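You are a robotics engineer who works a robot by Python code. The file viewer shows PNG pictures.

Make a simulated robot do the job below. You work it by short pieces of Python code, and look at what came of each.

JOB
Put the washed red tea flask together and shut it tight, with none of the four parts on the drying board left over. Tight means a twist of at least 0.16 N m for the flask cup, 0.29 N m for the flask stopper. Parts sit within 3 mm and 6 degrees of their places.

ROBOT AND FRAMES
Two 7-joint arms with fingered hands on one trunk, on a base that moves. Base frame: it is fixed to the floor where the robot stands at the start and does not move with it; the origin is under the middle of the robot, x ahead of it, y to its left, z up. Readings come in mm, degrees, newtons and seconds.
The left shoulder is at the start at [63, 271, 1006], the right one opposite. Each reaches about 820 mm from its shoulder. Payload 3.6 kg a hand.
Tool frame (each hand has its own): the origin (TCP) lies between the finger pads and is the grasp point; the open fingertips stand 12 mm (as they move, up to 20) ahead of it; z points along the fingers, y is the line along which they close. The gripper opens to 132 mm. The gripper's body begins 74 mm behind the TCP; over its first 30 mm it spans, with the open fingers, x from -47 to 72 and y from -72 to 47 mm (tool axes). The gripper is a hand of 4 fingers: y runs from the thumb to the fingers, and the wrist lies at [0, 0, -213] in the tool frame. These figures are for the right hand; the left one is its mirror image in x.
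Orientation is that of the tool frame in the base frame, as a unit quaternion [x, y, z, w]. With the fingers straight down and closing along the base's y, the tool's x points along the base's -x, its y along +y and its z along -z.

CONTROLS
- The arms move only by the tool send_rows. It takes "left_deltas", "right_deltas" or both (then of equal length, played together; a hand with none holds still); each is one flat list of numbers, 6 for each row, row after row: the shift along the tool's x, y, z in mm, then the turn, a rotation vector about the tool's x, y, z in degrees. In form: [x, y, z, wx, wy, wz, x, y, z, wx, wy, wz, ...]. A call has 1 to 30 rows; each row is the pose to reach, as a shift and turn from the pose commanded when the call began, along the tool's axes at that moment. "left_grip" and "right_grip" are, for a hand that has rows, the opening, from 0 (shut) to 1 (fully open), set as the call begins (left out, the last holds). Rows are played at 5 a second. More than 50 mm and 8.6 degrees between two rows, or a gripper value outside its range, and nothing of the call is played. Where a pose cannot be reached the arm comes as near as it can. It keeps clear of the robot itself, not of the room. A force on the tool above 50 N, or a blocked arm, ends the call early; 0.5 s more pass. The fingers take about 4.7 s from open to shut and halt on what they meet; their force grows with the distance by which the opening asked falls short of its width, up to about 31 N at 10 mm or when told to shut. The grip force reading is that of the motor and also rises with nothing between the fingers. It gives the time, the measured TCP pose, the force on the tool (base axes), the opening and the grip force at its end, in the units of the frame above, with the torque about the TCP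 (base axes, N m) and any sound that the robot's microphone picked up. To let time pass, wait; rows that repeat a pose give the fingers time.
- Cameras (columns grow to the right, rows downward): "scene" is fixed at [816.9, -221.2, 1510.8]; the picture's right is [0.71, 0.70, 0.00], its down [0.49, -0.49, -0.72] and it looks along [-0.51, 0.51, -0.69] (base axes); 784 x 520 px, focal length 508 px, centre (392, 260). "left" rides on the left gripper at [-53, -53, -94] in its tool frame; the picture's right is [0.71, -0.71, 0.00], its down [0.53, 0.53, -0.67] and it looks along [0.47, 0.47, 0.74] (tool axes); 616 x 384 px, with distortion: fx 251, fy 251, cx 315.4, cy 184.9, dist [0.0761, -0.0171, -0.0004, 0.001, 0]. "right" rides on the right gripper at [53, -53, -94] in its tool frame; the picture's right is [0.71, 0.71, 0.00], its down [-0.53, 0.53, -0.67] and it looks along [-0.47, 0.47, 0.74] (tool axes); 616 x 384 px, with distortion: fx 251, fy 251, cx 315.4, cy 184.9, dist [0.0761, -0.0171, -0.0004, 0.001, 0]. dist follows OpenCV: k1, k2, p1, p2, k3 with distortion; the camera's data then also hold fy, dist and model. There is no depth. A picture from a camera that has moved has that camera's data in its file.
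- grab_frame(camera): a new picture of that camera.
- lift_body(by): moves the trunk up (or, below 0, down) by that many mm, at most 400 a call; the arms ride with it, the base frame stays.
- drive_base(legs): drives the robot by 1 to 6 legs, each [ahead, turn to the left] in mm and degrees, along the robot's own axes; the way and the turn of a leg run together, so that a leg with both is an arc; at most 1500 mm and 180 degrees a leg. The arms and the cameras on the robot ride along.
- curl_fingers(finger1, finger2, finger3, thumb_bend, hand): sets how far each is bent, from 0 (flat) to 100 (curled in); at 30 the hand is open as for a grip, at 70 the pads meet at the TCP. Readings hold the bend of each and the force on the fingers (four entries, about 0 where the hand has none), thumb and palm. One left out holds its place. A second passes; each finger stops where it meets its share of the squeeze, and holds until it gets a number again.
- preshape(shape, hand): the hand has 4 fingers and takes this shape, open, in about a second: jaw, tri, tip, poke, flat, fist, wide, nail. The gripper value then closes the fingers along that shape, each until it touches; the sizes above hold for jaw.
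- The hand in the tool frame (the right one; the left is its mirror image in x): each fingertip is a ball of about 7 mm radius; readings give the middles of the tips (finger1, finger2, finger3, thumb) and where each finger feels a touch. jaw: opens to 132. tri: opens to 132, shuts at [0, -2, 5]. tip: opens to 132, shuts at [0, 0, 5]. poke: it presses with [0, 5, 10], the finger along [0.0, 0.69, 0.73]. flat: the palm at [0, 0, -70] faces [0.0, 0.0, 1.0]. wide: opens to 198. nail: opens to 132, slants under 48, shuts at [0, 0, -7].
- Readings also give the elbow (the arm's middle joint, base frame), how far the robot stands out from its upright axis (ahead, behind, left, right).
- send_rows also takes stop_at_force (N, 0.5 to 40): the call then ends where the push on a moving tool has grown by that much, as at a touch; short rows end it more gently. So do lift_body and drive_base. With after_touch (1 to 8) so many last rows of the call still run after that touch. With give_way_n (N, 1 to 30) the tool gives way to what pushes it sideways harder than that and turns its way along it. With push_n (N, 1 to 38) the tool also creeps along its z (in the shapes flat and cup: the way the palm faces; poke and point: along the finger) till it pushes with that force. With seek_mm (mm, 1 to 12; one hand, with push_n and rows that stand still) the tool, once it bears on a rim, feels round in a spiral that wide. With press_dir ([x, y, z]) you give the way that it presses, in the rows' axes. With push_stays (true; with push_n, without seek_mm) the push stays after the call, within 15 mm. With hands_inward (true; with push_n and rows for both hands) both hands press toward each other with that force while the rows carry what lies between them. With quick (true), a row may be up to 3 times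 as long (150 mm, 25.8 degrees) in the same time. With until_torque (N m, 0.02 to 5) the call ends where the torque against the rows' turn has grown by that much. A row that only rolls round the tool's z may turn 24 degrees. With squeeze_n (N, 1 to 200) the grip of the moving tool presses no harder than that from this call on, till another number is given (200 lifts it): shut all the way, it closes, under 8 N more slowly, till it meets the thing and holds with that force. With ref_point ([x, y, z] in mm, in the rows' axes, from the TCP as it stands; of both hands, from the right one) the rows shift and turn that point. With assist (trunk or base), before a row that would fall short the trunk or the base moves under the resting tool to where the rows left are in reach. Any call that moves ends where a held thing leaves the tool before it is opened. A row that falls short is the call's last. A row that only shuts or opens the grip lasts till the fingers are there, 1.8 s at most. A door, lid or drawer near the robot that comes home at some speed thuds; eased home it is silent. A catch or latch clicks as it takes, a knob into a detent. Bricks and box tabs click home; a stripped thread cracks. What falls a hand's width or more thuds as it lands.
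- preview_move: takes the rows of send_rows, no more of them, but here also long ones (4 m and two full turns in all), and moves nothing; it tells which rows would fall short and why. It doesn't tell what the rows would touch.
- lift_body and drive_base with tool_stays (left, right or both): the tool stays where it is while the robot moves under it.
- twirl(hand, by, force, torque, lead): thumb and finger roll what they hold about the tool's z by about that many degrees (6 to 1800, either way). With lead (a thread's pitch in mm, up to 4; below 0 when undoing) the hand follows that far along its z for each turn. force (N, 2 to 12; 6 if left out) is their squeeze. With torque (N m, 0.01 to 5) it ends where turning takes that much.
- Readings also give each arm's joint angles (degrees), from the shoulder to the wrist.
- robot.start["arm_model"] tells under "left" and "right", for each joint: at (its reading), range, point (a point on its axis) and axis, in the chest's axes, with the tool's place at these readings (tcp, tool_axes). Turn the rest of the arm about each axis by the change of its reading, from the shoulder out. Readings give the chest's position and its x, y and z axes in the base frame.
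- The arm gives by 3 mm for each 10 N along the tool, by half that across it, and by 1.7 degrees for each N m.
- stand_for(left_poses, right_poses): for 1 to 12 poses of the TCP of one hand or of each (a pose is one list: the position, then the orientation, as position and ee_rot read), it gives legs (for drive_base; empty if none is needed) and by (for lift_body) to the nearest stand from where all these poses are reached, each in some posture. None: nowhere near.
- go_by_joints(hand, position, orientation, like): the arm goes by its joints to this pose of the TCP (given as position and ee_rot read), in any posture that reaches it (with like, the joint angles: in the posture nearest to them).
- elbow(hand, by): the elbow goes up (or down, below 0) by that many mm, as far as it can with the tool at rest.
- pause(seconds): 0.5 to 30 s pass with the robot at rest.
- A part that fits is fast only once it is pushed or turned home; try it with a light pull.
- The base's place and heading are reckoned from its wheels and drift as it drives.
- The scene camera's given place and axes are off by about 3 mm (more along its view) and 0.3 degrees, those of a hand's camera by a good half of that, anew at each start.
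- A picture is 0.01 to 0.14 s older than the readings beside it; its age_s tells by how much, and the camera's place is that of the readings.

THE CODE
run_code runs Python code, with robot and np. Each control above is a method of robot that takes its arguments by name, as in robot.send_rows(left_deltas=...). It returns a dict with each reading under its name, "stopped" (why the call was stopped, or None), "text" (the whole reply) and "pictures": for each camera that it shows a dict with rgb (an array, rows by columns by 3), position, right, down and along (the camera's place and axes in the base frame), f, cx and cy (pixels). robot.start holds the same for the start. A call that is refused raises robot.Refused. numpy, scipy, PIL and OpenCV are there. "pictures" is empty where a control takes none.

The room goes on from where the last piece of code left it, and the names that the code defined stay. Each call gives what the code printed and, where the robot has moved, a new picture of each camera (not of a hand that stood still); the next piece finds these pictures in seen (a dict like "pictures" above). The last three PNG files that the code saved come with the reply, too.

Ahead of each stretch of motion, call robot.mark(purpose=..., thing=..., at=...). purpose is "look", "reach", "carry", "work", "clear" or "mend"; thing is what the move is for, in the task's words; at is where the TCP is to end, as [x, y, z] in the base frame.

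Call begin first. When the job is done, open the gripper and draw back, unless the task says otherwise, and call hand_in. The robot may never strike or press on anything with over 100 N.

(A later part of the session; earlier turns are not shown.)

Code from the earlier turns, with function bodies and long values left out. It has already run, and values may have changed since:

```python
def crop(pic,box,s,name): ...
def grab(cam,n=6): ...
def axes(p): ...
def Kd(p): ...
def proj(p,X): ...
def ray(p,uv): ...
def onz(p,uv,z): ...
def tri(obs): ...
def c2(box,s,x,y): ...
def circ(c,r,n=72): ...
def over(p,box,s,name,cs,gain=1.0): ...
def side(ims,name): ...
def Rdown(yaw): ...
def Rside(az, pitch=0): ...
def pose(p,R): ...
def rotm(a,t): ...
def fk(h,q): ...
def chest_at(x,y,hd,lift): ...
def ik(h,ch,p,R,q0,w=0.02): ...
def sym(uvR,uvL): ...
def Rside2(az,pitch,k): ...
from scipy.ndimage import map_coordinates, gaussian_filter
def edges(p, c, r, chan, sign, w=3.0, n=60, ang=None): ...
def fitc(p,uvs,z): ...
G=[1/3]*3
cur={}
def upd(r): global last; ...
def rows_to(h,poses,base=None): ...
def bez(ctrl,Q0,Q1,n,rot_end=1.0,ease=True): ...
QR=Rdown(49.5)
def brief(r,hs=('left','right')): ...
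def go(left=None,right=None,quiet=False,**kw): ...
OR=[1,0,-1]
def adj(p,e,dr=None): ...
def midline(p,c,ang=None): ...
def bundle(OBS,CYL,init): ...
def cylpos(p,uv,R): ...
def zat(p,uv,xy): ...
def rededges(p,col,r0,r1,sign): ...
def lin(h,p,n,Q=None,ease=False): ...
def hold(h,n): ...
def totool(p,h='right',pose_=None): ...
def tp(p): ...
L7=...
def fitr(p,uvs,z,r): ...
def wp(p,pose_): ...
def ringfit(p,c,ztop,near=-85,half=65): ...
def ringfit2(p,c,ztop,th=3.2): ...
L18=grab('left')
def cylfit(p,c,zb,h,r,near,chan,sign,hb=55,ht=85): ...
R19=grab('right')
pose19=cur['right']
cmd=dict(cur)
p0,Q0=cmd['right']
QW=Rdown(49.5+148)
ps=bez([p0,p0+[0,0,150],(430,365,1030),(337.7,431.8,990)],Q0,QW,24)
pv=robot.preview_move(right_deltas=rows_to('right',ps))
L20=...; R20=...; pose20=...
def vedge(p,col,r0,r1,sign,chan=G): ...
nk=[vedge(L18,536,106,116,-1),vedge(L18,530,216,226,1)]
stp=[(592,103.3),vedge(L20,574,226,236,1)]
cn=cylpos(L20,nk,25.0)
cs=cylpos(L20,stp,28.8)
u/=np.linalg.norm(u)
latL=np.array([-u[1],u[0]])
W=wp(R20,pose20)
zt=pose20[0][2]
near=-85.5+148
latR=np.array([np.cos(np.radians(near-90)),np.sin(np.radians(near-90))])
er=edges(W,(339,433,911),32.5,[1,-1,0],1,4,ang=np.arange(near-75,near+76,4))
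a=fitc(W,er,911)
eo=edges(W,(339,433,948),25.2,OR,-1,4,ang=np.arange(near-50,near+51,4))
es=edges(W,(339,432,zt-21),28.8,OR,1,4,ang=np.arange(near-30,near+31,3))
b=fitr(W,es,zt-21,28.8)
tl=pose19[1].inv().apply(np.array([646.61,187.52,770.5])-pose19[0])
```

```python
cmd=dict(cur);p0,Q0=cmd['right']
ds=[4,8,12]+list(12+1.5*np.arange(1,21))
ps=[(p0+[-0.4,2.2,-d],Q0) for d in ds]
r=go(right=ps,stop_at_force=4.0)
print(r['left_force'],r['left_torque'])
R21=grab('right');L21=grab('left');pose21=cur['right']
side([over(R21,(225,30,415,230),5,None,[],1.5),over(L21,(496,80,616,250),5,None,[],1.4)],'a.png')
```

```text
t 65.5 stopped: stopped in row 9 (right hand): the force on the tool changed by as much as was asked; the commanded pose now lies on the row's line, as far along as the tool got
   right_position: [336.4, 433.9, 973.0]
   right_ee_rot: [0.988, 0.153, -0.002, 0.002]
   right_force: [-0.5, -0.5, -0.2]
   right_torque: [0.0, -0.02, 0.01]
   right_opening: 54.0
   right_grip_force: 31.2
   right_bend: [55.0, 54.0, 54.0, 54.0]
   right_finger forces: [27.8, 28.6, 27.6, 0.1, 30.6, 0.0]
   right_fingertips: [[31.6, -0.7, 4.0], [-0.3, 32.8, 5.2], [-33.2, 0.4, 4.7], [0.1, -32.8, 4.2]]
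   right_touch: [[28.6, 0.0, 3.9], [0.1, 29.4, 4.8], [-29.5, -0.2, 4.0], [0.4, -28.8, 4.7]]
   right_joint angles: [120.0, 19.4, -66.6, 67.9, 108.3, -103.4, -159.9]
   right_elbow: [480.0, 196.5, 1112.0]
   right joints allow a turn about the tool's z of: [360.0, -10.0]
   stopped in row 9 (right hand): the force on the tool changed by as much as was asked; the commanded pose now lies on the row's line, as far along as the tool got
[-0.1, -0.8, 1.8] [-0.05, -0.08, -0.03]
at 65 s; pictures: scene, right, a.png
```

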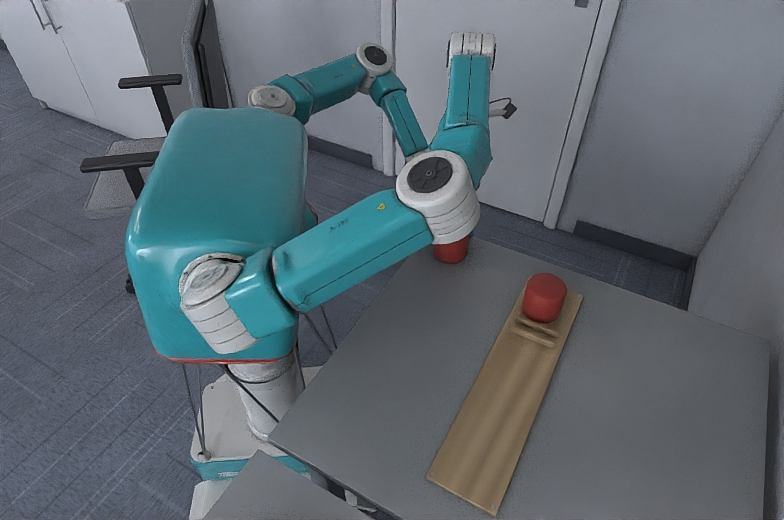

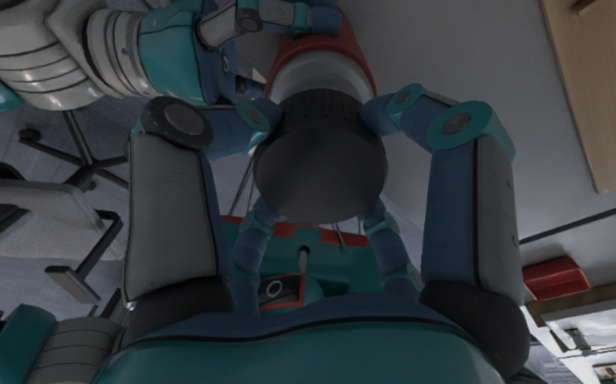

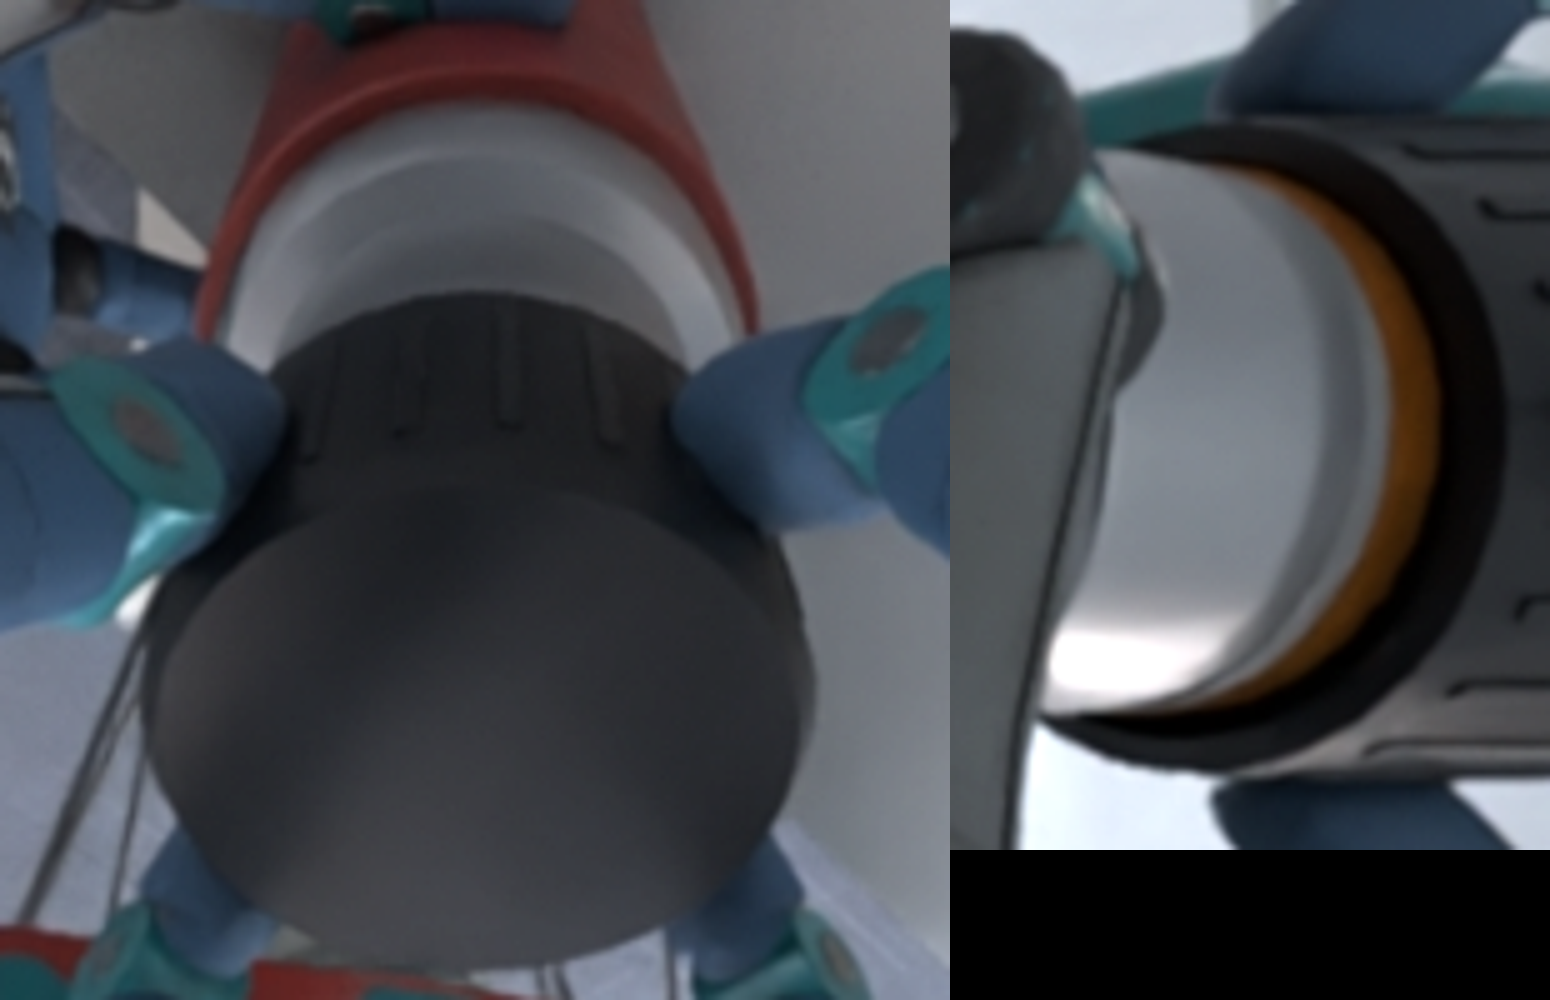

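```python
stp=[(572,102.9),vedge(L21,540,229,239,1)];print(stp)
cs=cylpos(L20,stp,28.8);print('stopper',cs,'lat',latL,(cs-cn)@latL,'depth',(cs-cn)@u)
W=wp(R21,pose21);zt=pose21[0][2]
er=edges(W,(339,433,911),32.5,[1,-1,0],1,4,ang=np.arange(near-70,near+71,4));a=fitc(W,er,911);print('red',a,fitr(W,er,911,33.3))
es=edges(W,(340,433,zt-21),28.8,G,1,4,ang=np.arange(near-40,near+41,3));b=fitr(W,es,zt-21,28.8);print('stopper bottom',b,fitc(W,es,zt-21))
print('lat',latR,(b[0]-a[0][:2])@latR)
# circles in the left camera
aL=np.degrees(np.arctan2(-u[1],-u[0]))
en=edges(L7,(337.4,435.8,941),25,G,-1,3,ang=np.arange(aL-40,aL+41,4))
for z in(938,940,942):print('rim',z,fitr(L7,en,z,25.0))
pts=[c2((496,80),5,x-950,y) for x,y in[(1505,430),(1490,320),(1440,220),(1350,145),(1480,600),(1420,690),(1330,750),(1230,773),(1100,750),(1230,122),(1150,143)]]
for z in(944,946,948,950):print('stopper',z,fitc(L21,pts,z))
```

```text
[(572, 102.9), (540, np.float64(233.82412060301507))]
stopper [335.62 437.03] lat [0.93 0.37] -1.18632834385991 depth -1.8269521194564622
red (array([340.26, 433.88,  33.69]), np.float64(0.16), 36) (array([340.47, 434.31]), np.float64(0.2))
stopper bottom (array([339.72, 434.25]), np.float64(0.08)) (array([339.03, 433.05,  30.08]), np.float64(0.05), 27)
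lat [ 0.89 -0.46] -0.6466748289529686
rim 938 (array([336.51, 438.  ]), np.float64(0.09))
rim 940 (array([337.27, 436.19]), np.float64(0.12))
rim 942 (array([338.04, 434.39]), np.float64(0.14))
stopper 944 (array([334.82, 437.89,  28.35]), np.float64(0.31), 11)
stopper 946 (array([335.65, 435.69,  28.91]), np.float64(0.31), 11)
stopper 948 (array([336.47, 433.49,  29.47]), np.float64(0.32), 11)
stopper 950 (array([337.3 , 431.29,  30.03]), np.float64(0.32), 11)
at 65 s; pictures: none, as the robot has not moved
```

```python
cmd=dict(cur);p0,Q0=cmd['right']
ps=[(p0+[1.05,0.1,0.4],Q0)]+[(p0+[1.05,0.1,-1.5*i],Q0) for i in range(1,18)]
r=go(right=ps,stop_at_force=5.0)
print(r['left_force'],r['left_torque'])
R22=grab('right');L22=grab('left');pose22=cur['right']
side([over(R22,(225,30,415,230),5,None,[],1.5),over(L22,(496,80,616,250),5,None,[],1.4)],'a.png')
```

```text
t 67.9 stopped: stopped in row 10 (right hand): the force on the tool changed by as much as was asked; the commanded pose now lies on the row's line, as far along as the tool got
   right_position: [339.1, 434.3, 965.2]
   right_ee_rot: [0.988, 0.152, -0.002, 0.002]
   right_force: [1.1, 0.0, 1.8]
   right_torque: [0.06, 0.0, -0.01]
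   right_opening: 54.5
   right_grip_force: 30.8
   right_bend: [55.0, 54.0, 55.0, 53.0]
   right_finger forces: [28.1, 29.1, 28.1, 0.0, 31.5, 0.0]
   right_fingertips: [[31.6, -0.7, 4.0], [-0.3, 32.8, 5.2], [-33.0, 0.3, 4.0], [0.1, -32.8, 4.2]]
   right_touch: [[28.6, -0.1, 3.1], [-0.4, 30.3, 5.8], [-29.7, -0.5, 3.7], [-0.8, -28.8, 4.0]]
   right_joint angles: [119.0, 19.4, -66.7, 68.8, 107.5, -102.7, -159.7]
   right_elbow: [489.3, 195.3, 1109.5]
   right joints allow a turn about the tool's z of: [360.0, -10.0]
   stopped in row 10 (right hand): the force on the tool changed by as much as was asked; the commanded pose now lies on the row's line, as far along as the tool got
[0.1, 0.2, 1.2] [-0.06, -0.12, 0.01]
at 68 s; pictures: scene, right, a.png
```

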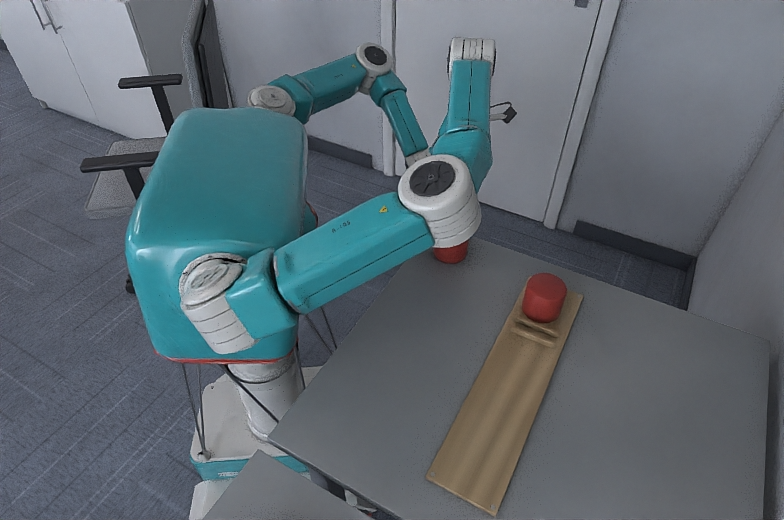

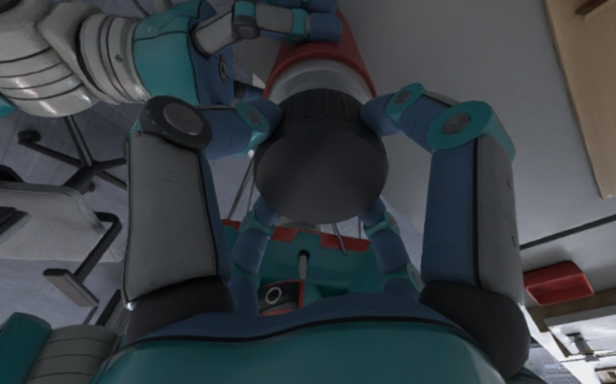

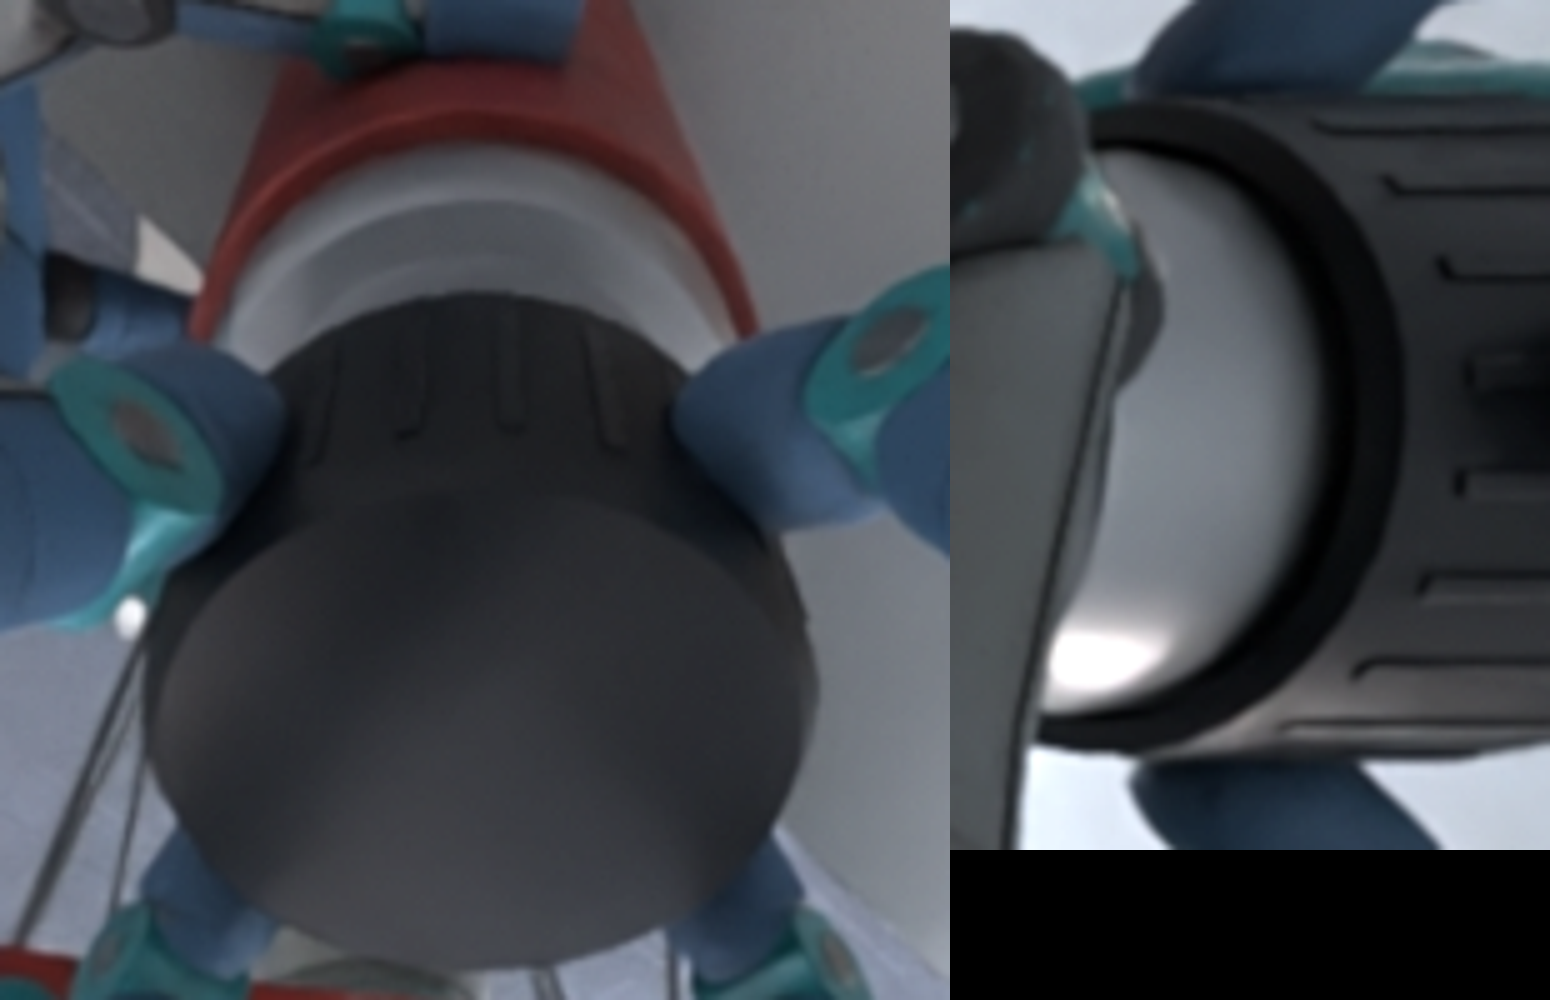

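```python
stp=[(545,80+97/5-.5),(528,80+753/5-.5)]
cs=cylpos(L20,stp,28.8);print('stopper',cs,'lat',latL,(cs-cn)@latL,'depth',(cs-cn)@u)
W=wp(R22,pose22);zt=pose22[0][2]
er=edges(W,(341,433,911),32.5,[1,-1,0],1,4,ang=np.arange(near-64,near+65,4));a=fitc(W,er,911);print('red',a,fitr(W,er,911,33.6))
es=edges(W,(342,433,zt-21),28.8,G,1,4,ang=np.arange(near-40,near+41,3));b=fitr(W,es,zt-21,28.8);print('stopper bottom',b,fitc(W,es,zt-21))
print('lat',latR,(b[0]-a[0][:2])@latR)
pts=[c2((496,80),5,x-950,y) for x,y in[(1406,430),(1392,310),(1345,205),(1260,122),(1385,580),(1325,670),(1230,735),(1130,753),(1050,745),(1160,97)]]
for z in(936,938,940):print('stopper',z,fitc(L21,pts,z))
print(np.linalg.solve(np.array([latL,latR]),[(cs-cn)@latL,(b[0]-a[0][:2])@latR]))
over(L22,(496,80,616,250),7,'a.png',[],3.0)
```

```text
stopper [337.03 438.24] lat [0.93 0.37] 0.5716562678350378 depth -2.432601124331096
red (array([341.64, 433.  ,  33.5 ]), np.float64(0.18), 33) (array([341.58, 432.88]), np.float64(0.19))
stopper bottom (array([342.47, 434.61]), np.float64(0.07)) (array([342.04, 433.84,  29.61]), np.float64(0.05), 27)
lat [ 0.89 -0.46] -0.004639578646695141
stopper 936 (array([336.21, 439.52,  28.48]), np.float64(0.43), 10)
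stopper 938 (array([337.15, 437.16,  29.1 ]), np.float64(0.44), 10)
stopper 940 (array([338.09, 434.8 ,  29.71]), np.float64(0.45), 10)
[0.35 0.68]
at 68 s; pictures: a.png
```

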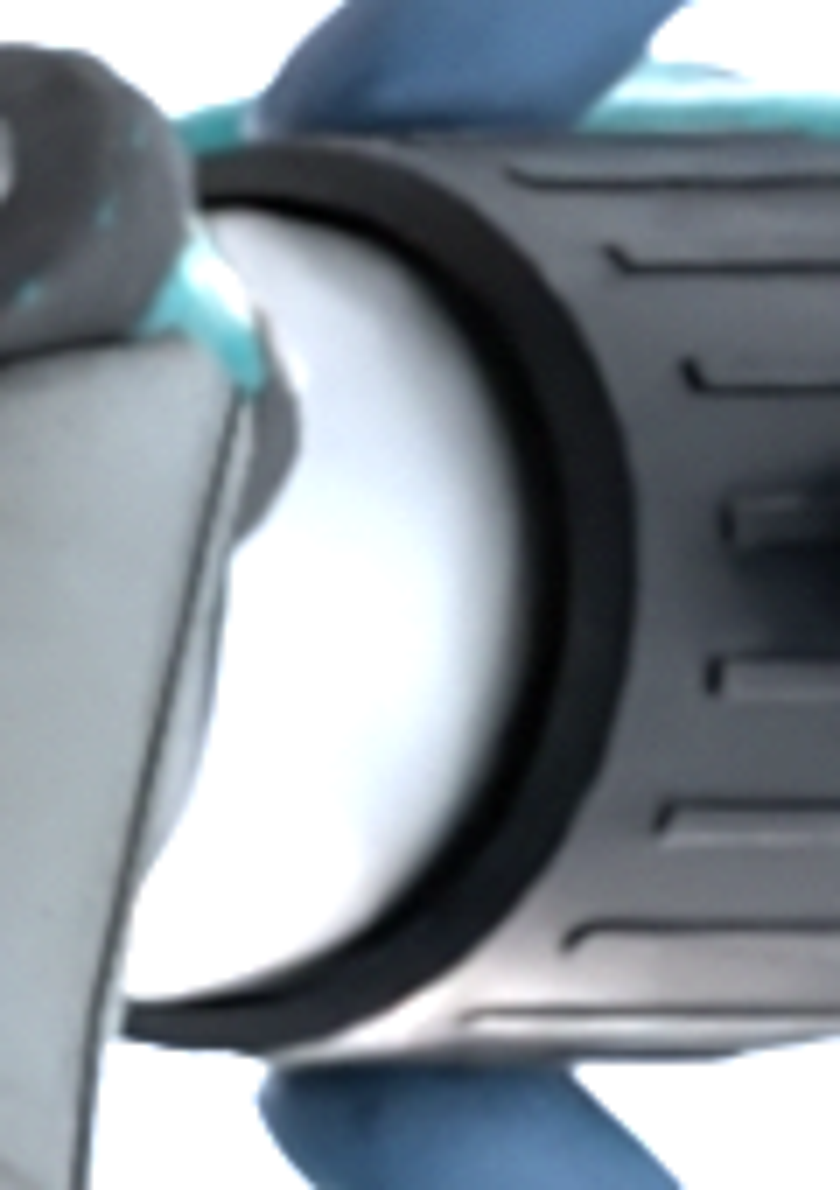

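```python
cmd=dict(cur);p0,Q0=cmd['right']
robot.mark(purpose='work',thing='flask stopper',at=[338.6,433.3,955])
r=go(right=[(p0+[-0.3,-0.9,0],Q0)]*5,push_n=6)
print(r['left_force'],r['left_torque'])
L23=grab('left');pose23=cur['right']
over(L23,(496,80,616,250),5,'a.png',[],2.0)
```

```text
t 69.4 stopped: None
   right_position: [337.3, 433.2, 964.0]
   right_ee_rot: [0.988, 0.153, -0.002, 0.001]
   right_force: [1.1, 2.2, 5.6]
   right_mean force: [0.74, 2.08, 5.24]
   right_torque: [0.05, 0.04, -0.01]
   right_opening: 54.5
   right_grip_force: 31.2
   right_bend: [55.0, 54.0, 55.0, 53.0]
   right_finger forces: [28.4, 28.7, 27.8, 0.1, 32.2, 0.0]
   right_fingertips: [[31.6, -0.7, 4.0], [-0.3, 32.8, 5.2], [-33.0, 0.3, 4.0], [0.1, -32.8, 4.2]]
   right_touch: [[28.7, 0.0, 3.0], [0.6, 30.5, 4.9], [-30.4, -0.1, 4.2], [0.0, -28.9, 4.2]]
   right_joint angles: [118.9, 19.6, -66.6, 69.1, 107.4, -102.5, -159.5]
   right_elbow: [488.0, 200.1, 1108.7]
   right joints allow a turn about the tool's z of: [360.0, -10.0]
[-1.6, -1.4, 0.8] [0.01, -0.07, 0.01]
at 69 s; pictures: scene, a.png
```

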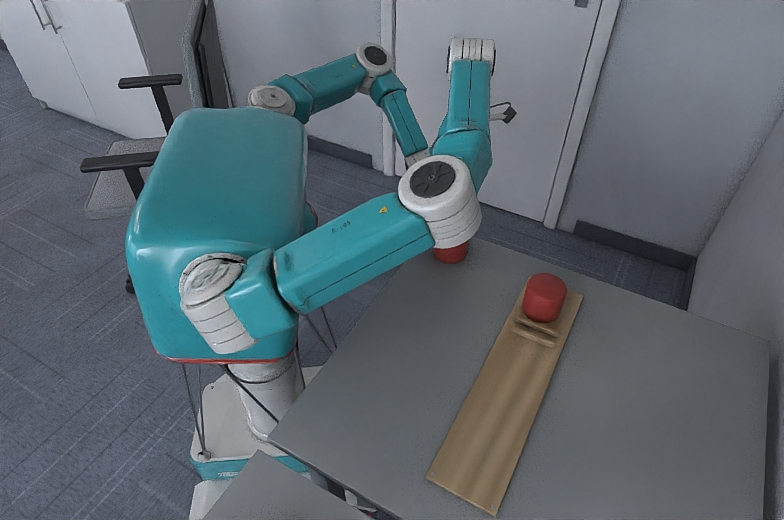

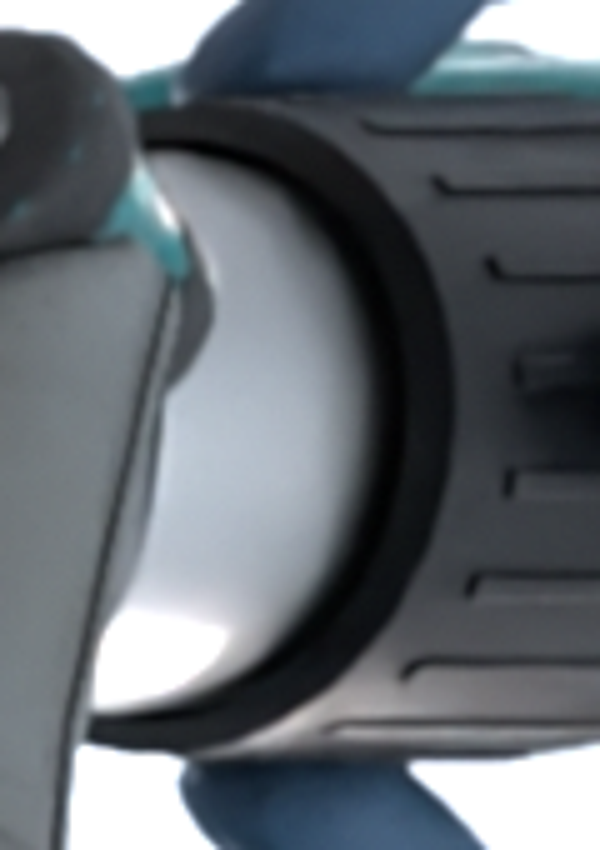

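```python
def turn(total,step,shift=(0,0,0),**kw):
    Q0=cur['right'][1];s=Q0.inv().apply(shift)
    n=int(round(total/step));rows=[]
    for i in range(1,n+1): rows+=[float(s[0]),float(s[1]),float(s[2])*i/n,0,0,float(step*i)]
    r=robot.send_rows(right_deltas=rows,**kw);upd(r);cmd.update(cur);brief(r,['right'])
    print('left',r['left_force'],r['left_torque'],r['left_position'],'turned',(Q0.inv()*cur['right'][1]).as_rotvec(degrees=True));return r
def capcol(p,r0=160,r1=170,c0=545,c1=600):
    return p['rgb'][r0:r1,c0:c1].astype(float).mean((0,2)).round().astype(int)
r=turn(120,8,shift=(0.1,0.4,0),push_n=5,until_torque=0.12)
L24=grab('left');pose24=cur['right']
side([over(L23,(496,80,616,250),5,None,[],2.0),over(L24,(496,80,616,250),5,None,[],2.0)],'a.png')
```

```text
t 72.9 stopped: None
   right_position: [337.2, 433.8, 963.5]
   right_ee_rot: [-0.629, 0.777, -0.001, -0.001]
   right_force: [1.5, -1.7, 4.0]
   right_torque: [0.0, -0.03, 0.06]
   right_opening: 54.5
   right_grip_force: 30.9
   right_bend: [55.0, 54.0, 55.0, 53.0]
   right_finger forces: [28.5, 28.4, 28.4, 0.0, 32.4, 0.0]
   right_fingertips: [[31.6, -0.7, 4.0], [-0.3, 32.8, 5.2], [-33.0, 0.3, 4.0], [0.1, -32.8, 4.2]]
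   right_touch: [[27.9, 0.1, 4.3], [0.2, 30.4, 4.6], [-30.1, -0.1, 4.2], [0.4, -28.7, 4.1]]
   right_joint angles: [121.9, 20.9, -72.2, 69.5, 112.1, -98.9, -41.1]
   right_elbow: [483.9, 191.5, 1122.2]
   right joints allow a turn about the tool's z of: [240.0, -130.0]
left [-1.1, 1.1, 1.2] [-0.07, -0.09, -0.04] [336.9, 435.1, 846.0] turned [  0.14   0.18 119.62]
at 73 s; pictures: scene, right, a.png
```

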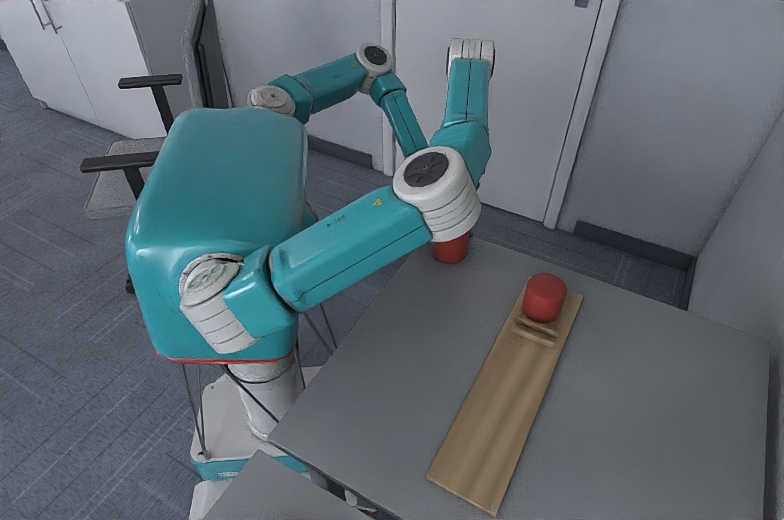

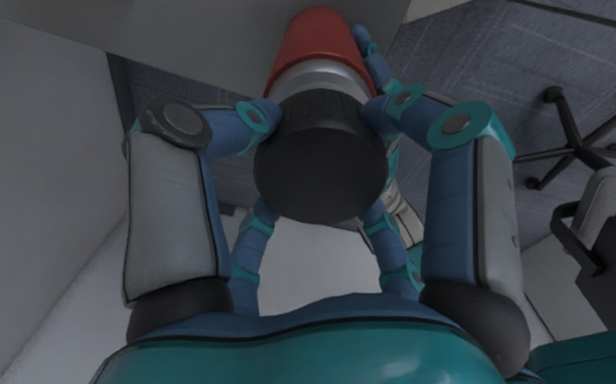

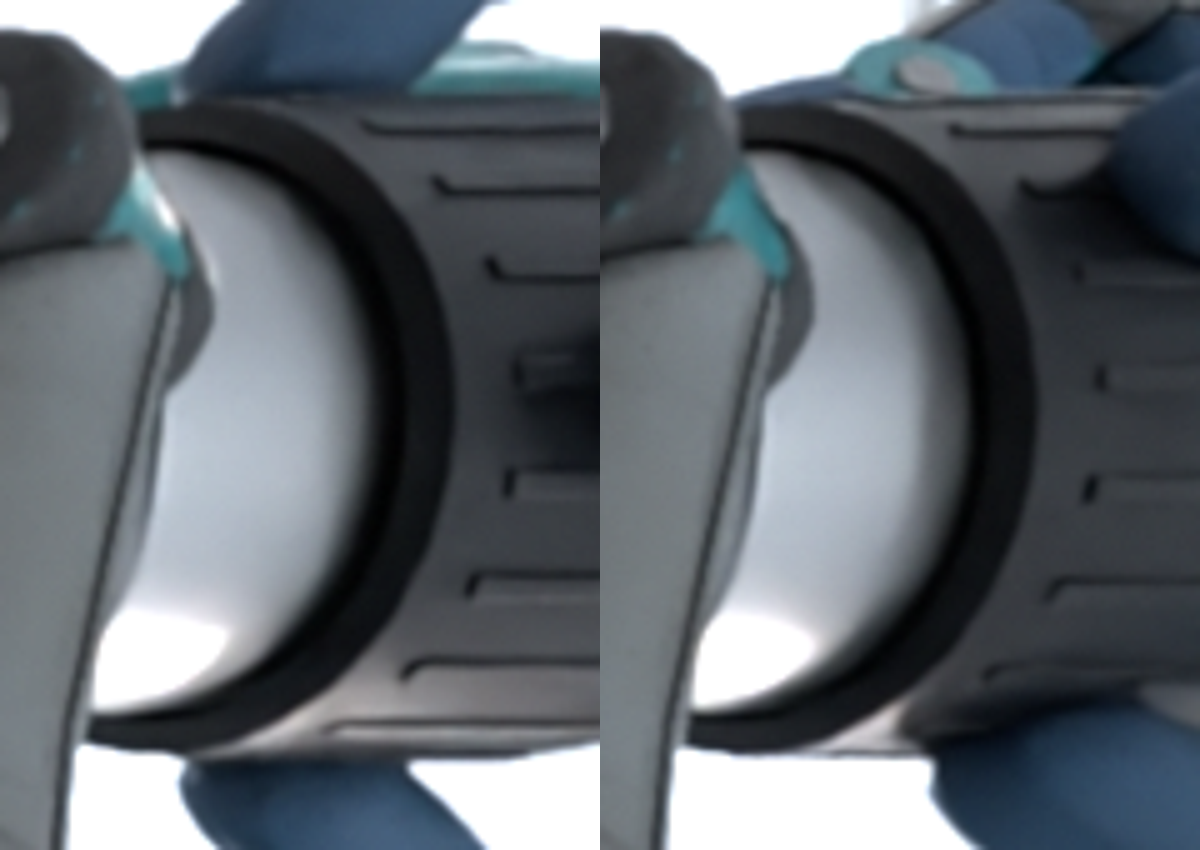

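```python
r=turn(208,8,shift=(0.3,-0.4,0),push_n=4,until_torque=0.12)
L25=grab('left');pose25=cur['right']
side([over(L24,(496,80,616,250),5,None,[],2.0),over(L25,(496,80,616,250),5,None,[],2.0)],'a.png')
```

```text
t 78.7 stopped: None
   right_position: [337.6, 433.8, 959.3]
   right_ee_rot: [0.908, 0.419, -0.002, 0.0]
   right_force: [-0.1, 0.9, 2.4]
   right_torque: [-0.01, 0.03, 0.05]
   right_opening: 54.5
   right_grip_force: 31.3
   right_bend: [55.0, 54.0, 55.0, 53.0]
   right_finger forces: [28.4, 29.3, 28.6, 0.0, 32.1, 0.0]
   right_fingertips: [[31.6, -0.7, 4.0], [-0.3, 32.8, 5.2], [-33.0, 0.3, 4.0], [0.1, -32.8, 4.2]]
   right_touch: [[29.6, -0.5, 3.8], [-0.3, 30.1, 5.0], [-30.2, 0.2, 3.8], [-0.1, -28.6, 4.5]]
   right_joint angles: [132.2, 22.7, -90.1, 69.9, 127.7, -88.0, 161.3]
   right_elbow: [466.2, 172.6, 1167.7]
   right joints allow a turn about the tool's z of: [30.0, -340.0]
left [0.1, -1.0, 1.8] [-0.02, -0.03, -0.02] [336.9, 434.1, 846.2] turned [  -0.04   -0.27 -151.56]
at 79 s; pictures: scene, right, a.png
```

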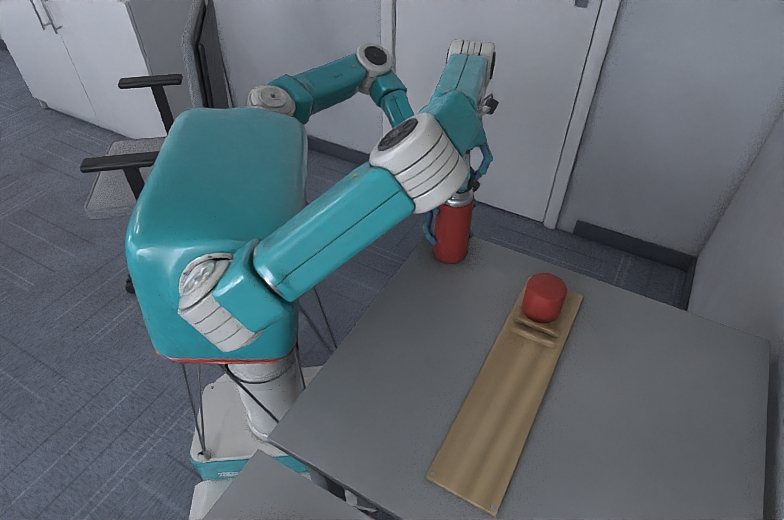

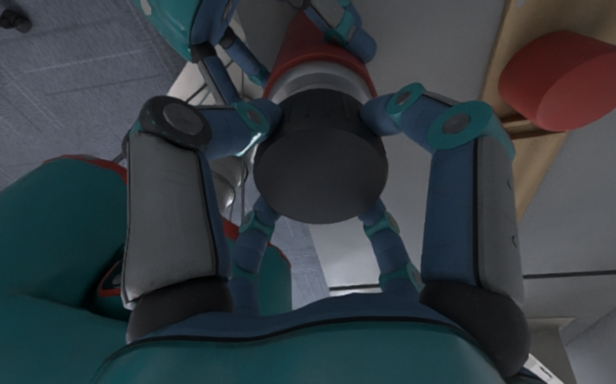

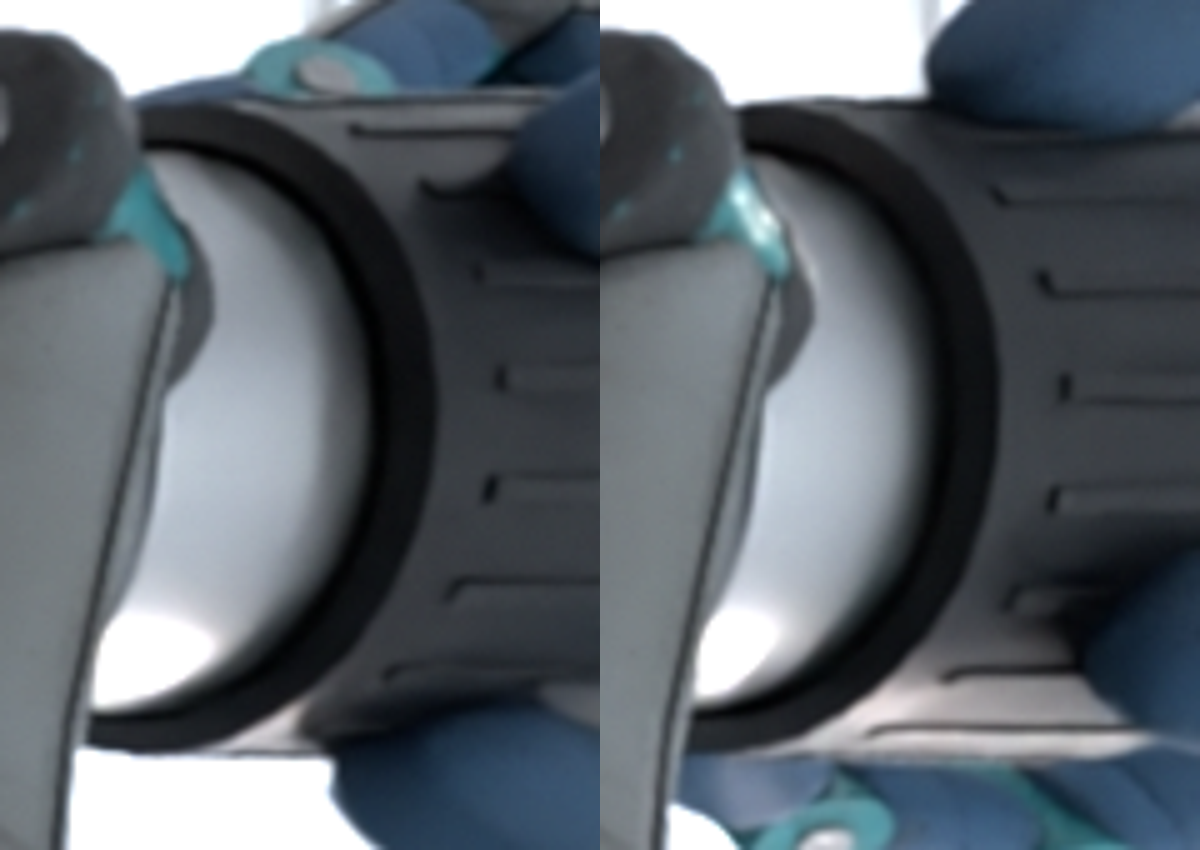

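```python
def regrip(back,op):
    n=int(round(back/24))
    rows=[0,0,-0.5,0,0,0]*3
    for i in range(1,n+1): rows+=[0,0,-0.5,0,0,-back*i/n]
    r=robot.send_rows(right_deltas=rows[:18],right_grip=op);upd(r)
    print('opened',r['right_opening'],r['right_finger forces'],r['stopped'])
    assert max(r['right_finger forces'])<0.6
    rows=[]
    for i in range(1,n+1): rows+=[0,0,0,0,0,-back*i/n]
    r=robot.send_rows(right_deltas=rows);upd(r);print(r['stopped'],r['right_position'],r['right_joint angles'])
    r=robot.send_rows(right_deltas=[0]*6,right_grip=0.0);upd(r);cmd.update(cur);brief(r,['right']);print(r['left_force'],r['left_torque']);return r
r=regrip(310,0.54)
L26=grab('left');pose26=cur['right']
side([over(L25,(496,80,616,250),5,None,[],2.0),over(L26,(496,80,616,250),5,None,[],2.0)],'a.png')
```

```text
opened 70.7 [0.0, 0.0, 0.0, 0.0, 0.0, 0.0] None
None [338.2, 433.7, 959.4] [117.4, 19.1, -65.1, 69.7, 105.8, -103.5, -141.3]
t 85.2 stopped: None
   right_position: [336.5, 433.1, 959.1]
   right_ee_rot: [1.0, -0.002, -0.001, 0.003]
   right_force: [0.1, 0.6, -0.2]
   right_mean force: [-0.01, 0.46, -0.08]
   right_torque: [0.01, 0.01, 0.04]
   right_opening: 54.4
   right_grip_force: 31.2
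   right_bend: [54.0, 55.0, 55.0, 53.0]
   right_finger forces: [26.4, 27.3, 27.5, 0.1, 31.9, 0.0]
   right_fingertips: [[32.6, 0.1, 3.8], [0.5, 32.6, 5.0], [-33.2, 0.2, 5.0], [0.3, -32.5, 5.1]]
   right_touch: [[30.2, -0.2, 3.8], [-0.3, 28.9, 5.1], [-28.9, -0.4, 4.9], [0.7, -30.9, 4.8]]
   right_joint angles: [117.3, 19.1, -65.1, 69.8, 105.7, -103.4, -141.1]
   right_elbow: [487.7, 200.8, 1098.7]
   right joints allow a turn about the tool's z of: [340.0, -30.0]
[-0.3, -0.6, 1.7] [0.01, -0.03, -0.04]
at 85 s; pictures: scene, right, a.png
```

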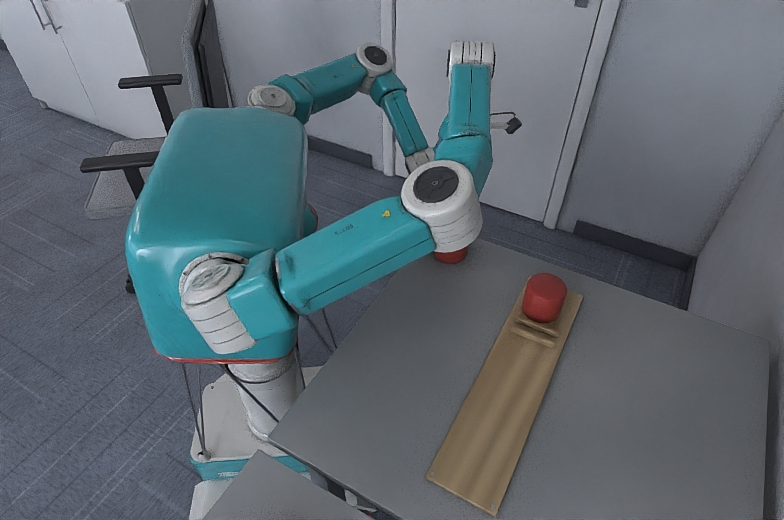

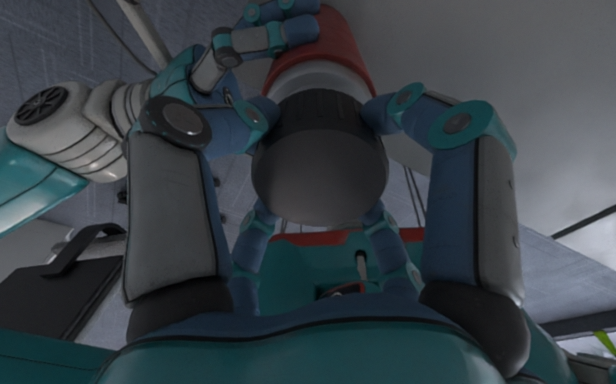

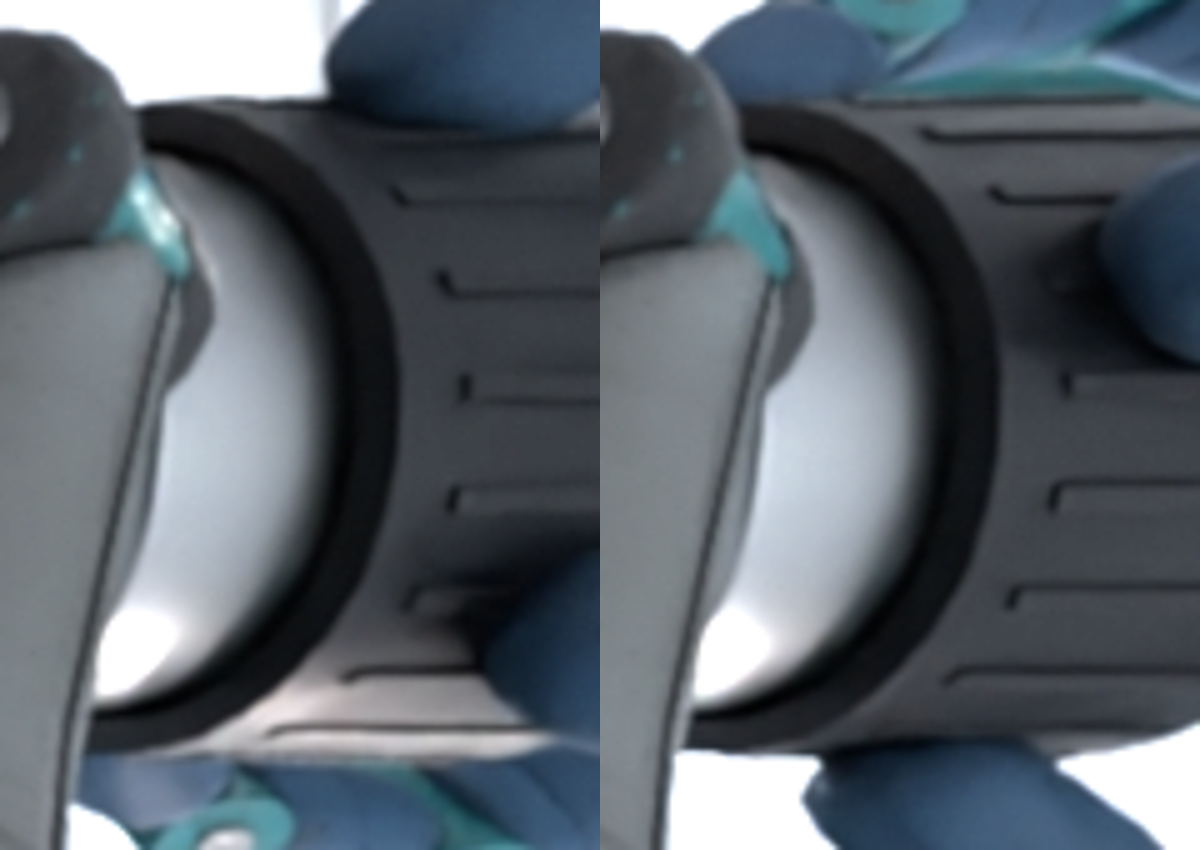

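```python
r=turn(240,8,shift=(0,0,0),push_n=4,until_torque=0.13)
L27=grab('left');pose27=cur['right']
side([over(L26,(496,80,616,250),5,None,[],2.0),over(L27,(496,80,616,250),5,None,[],2.0)],'a.png')
```

```text
t 91.7 stopped: None
   right_position: [337.6, 434.6, 955.7]
   right_ee_rot: [0.503, 0.864, 0.0, 0.0]
   right_force: [0.3, 0.5, 3.2]
   right_torque: [0.02, -0.1, 0.04]
   right_opening: 54.4
   right_grip_force: 31.3
   right_bend: [55.0, 55.0, 55.0, 53.0]
   right_finger forces: [27.9, 28.3, 28.1, 0.0, 31.5, 0.0]
   right_fingertips: [[32.6, 0.1, 3.8], [0.5, 32.6, 5.0], [-33.2, 0.2, 5.0], [0.3, -32.5, 5.1]]
   right_touch: [[29.9, 0.3, 4.2], [0.0, 29.3, 4.7], [-29.0, -0.5, 4.9], [0.8, -30.3, 5.0]]
   right_joint angles: [124.6, 22.0, -78.4, 70.8, 116.7, -94.2, 96.1]
   right_elbow: [482.5, 183.3, 1138.1]
   right joints allow a turn about the tool's z of: [100.0, -270.0]
left [1.2, -1.8, 1.2] [0.01, -0.08, -0.07] [336.6, 434.2, 846.2] turned [   0.09    0.43 -119.81]
at 92 s; pictures: scene, right, a.png
```

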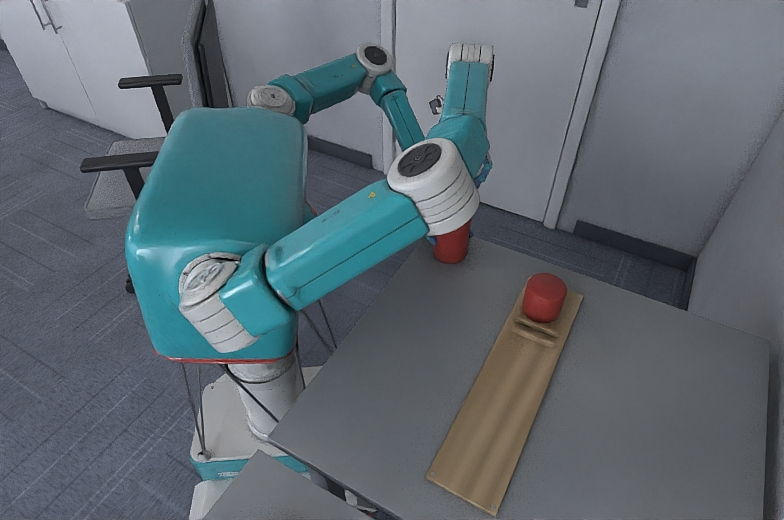

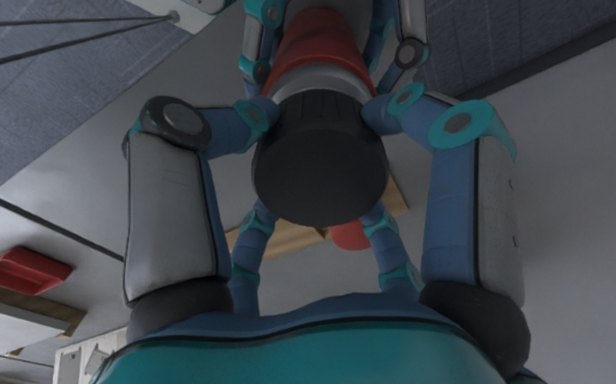

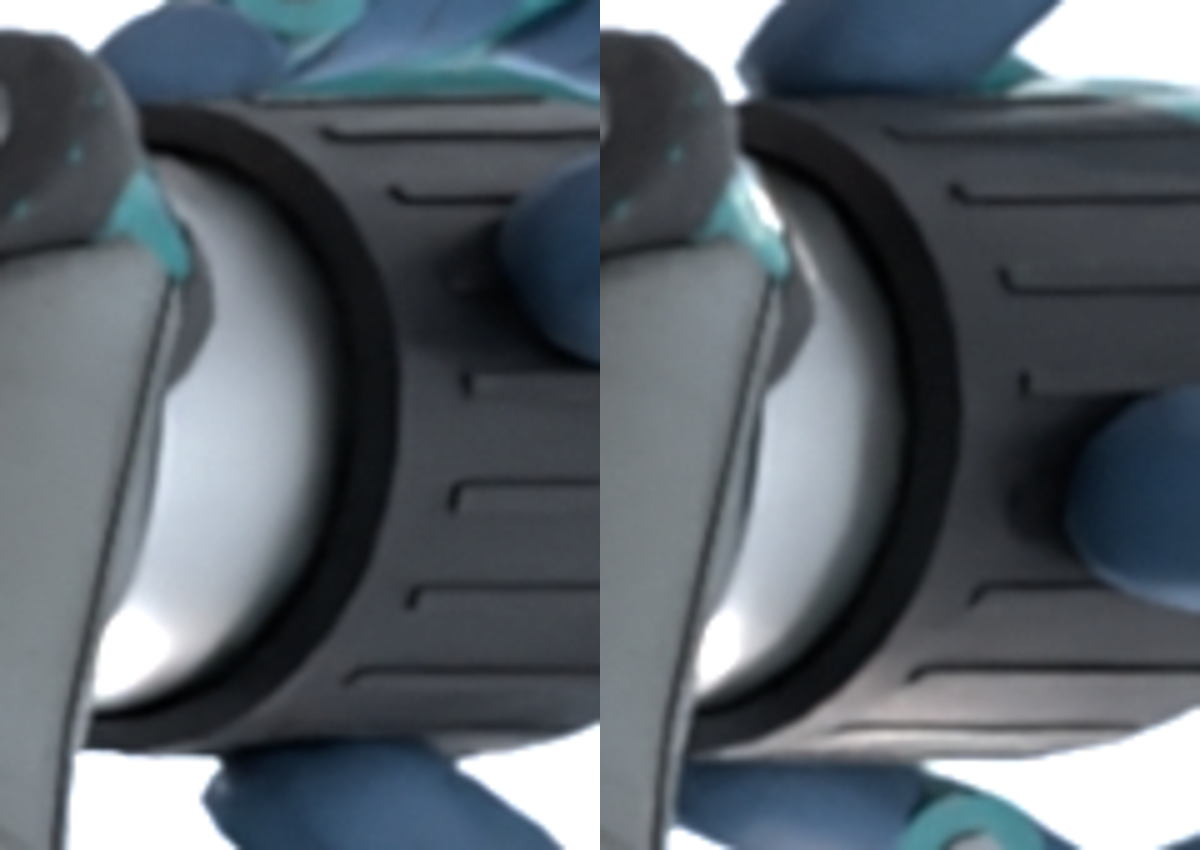

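```python
r=turn(72,8,shift=(0,0,0),push_n=4,until_torque=0.13)
L28=grab('left');pose28=cur['right']
side([over(L27,(496,80,616,250),5,None,[],2.0),over(L28,(496,80,616,250),5,None,[],2.0)],'a.png')
```

```text
t 94.0 stopped: None
   right_position: [337.2, 433.0, 955.1]
   right_ee_rot: [0.915, 0.403, -0.001, 0.002]
   right_force: [0.6, 1.0, 3.5]
   right_torque: [0.0, 0.0, 0.06]
   right_opening: 54.5
   right_grip_force: 31.1
   right_bend: [55.0, 55.0, 55.0, 53.0]
   right_finger forces: [28.2, 29.0, 28.5, 0.1, 31.7, 0.1]
   right_fingertips: [[32.6, 0.1, 3.8], [-0.4, 32.0, 3.9], [-33.1, 0.1, 4.0], [0.3, -32.5, 5.1]]
   right_touch: [[30.0, -0.2, 4.7], [0.7, 28.6, 4.5], [-28.4, 0.5, 3.9], [0.1, -30.0, 4.9]]
   right_joint angles: [128.7, 22.5, -85.3, 70.7, 122.7, -90.3, 165.7]
   right_elbow: [475.7, 179.5, 1152.2]
   right joints allow a turn about the tool's z of: [30.0, -340.0]
left [0.7, -0.7, 0.9] [-0.02, -0.02, -0.01] [336.6, 434.3, 846.2] turned [-0.02 -0.27 72.05]
at 94 s; pictures: scene, right, a.png
```

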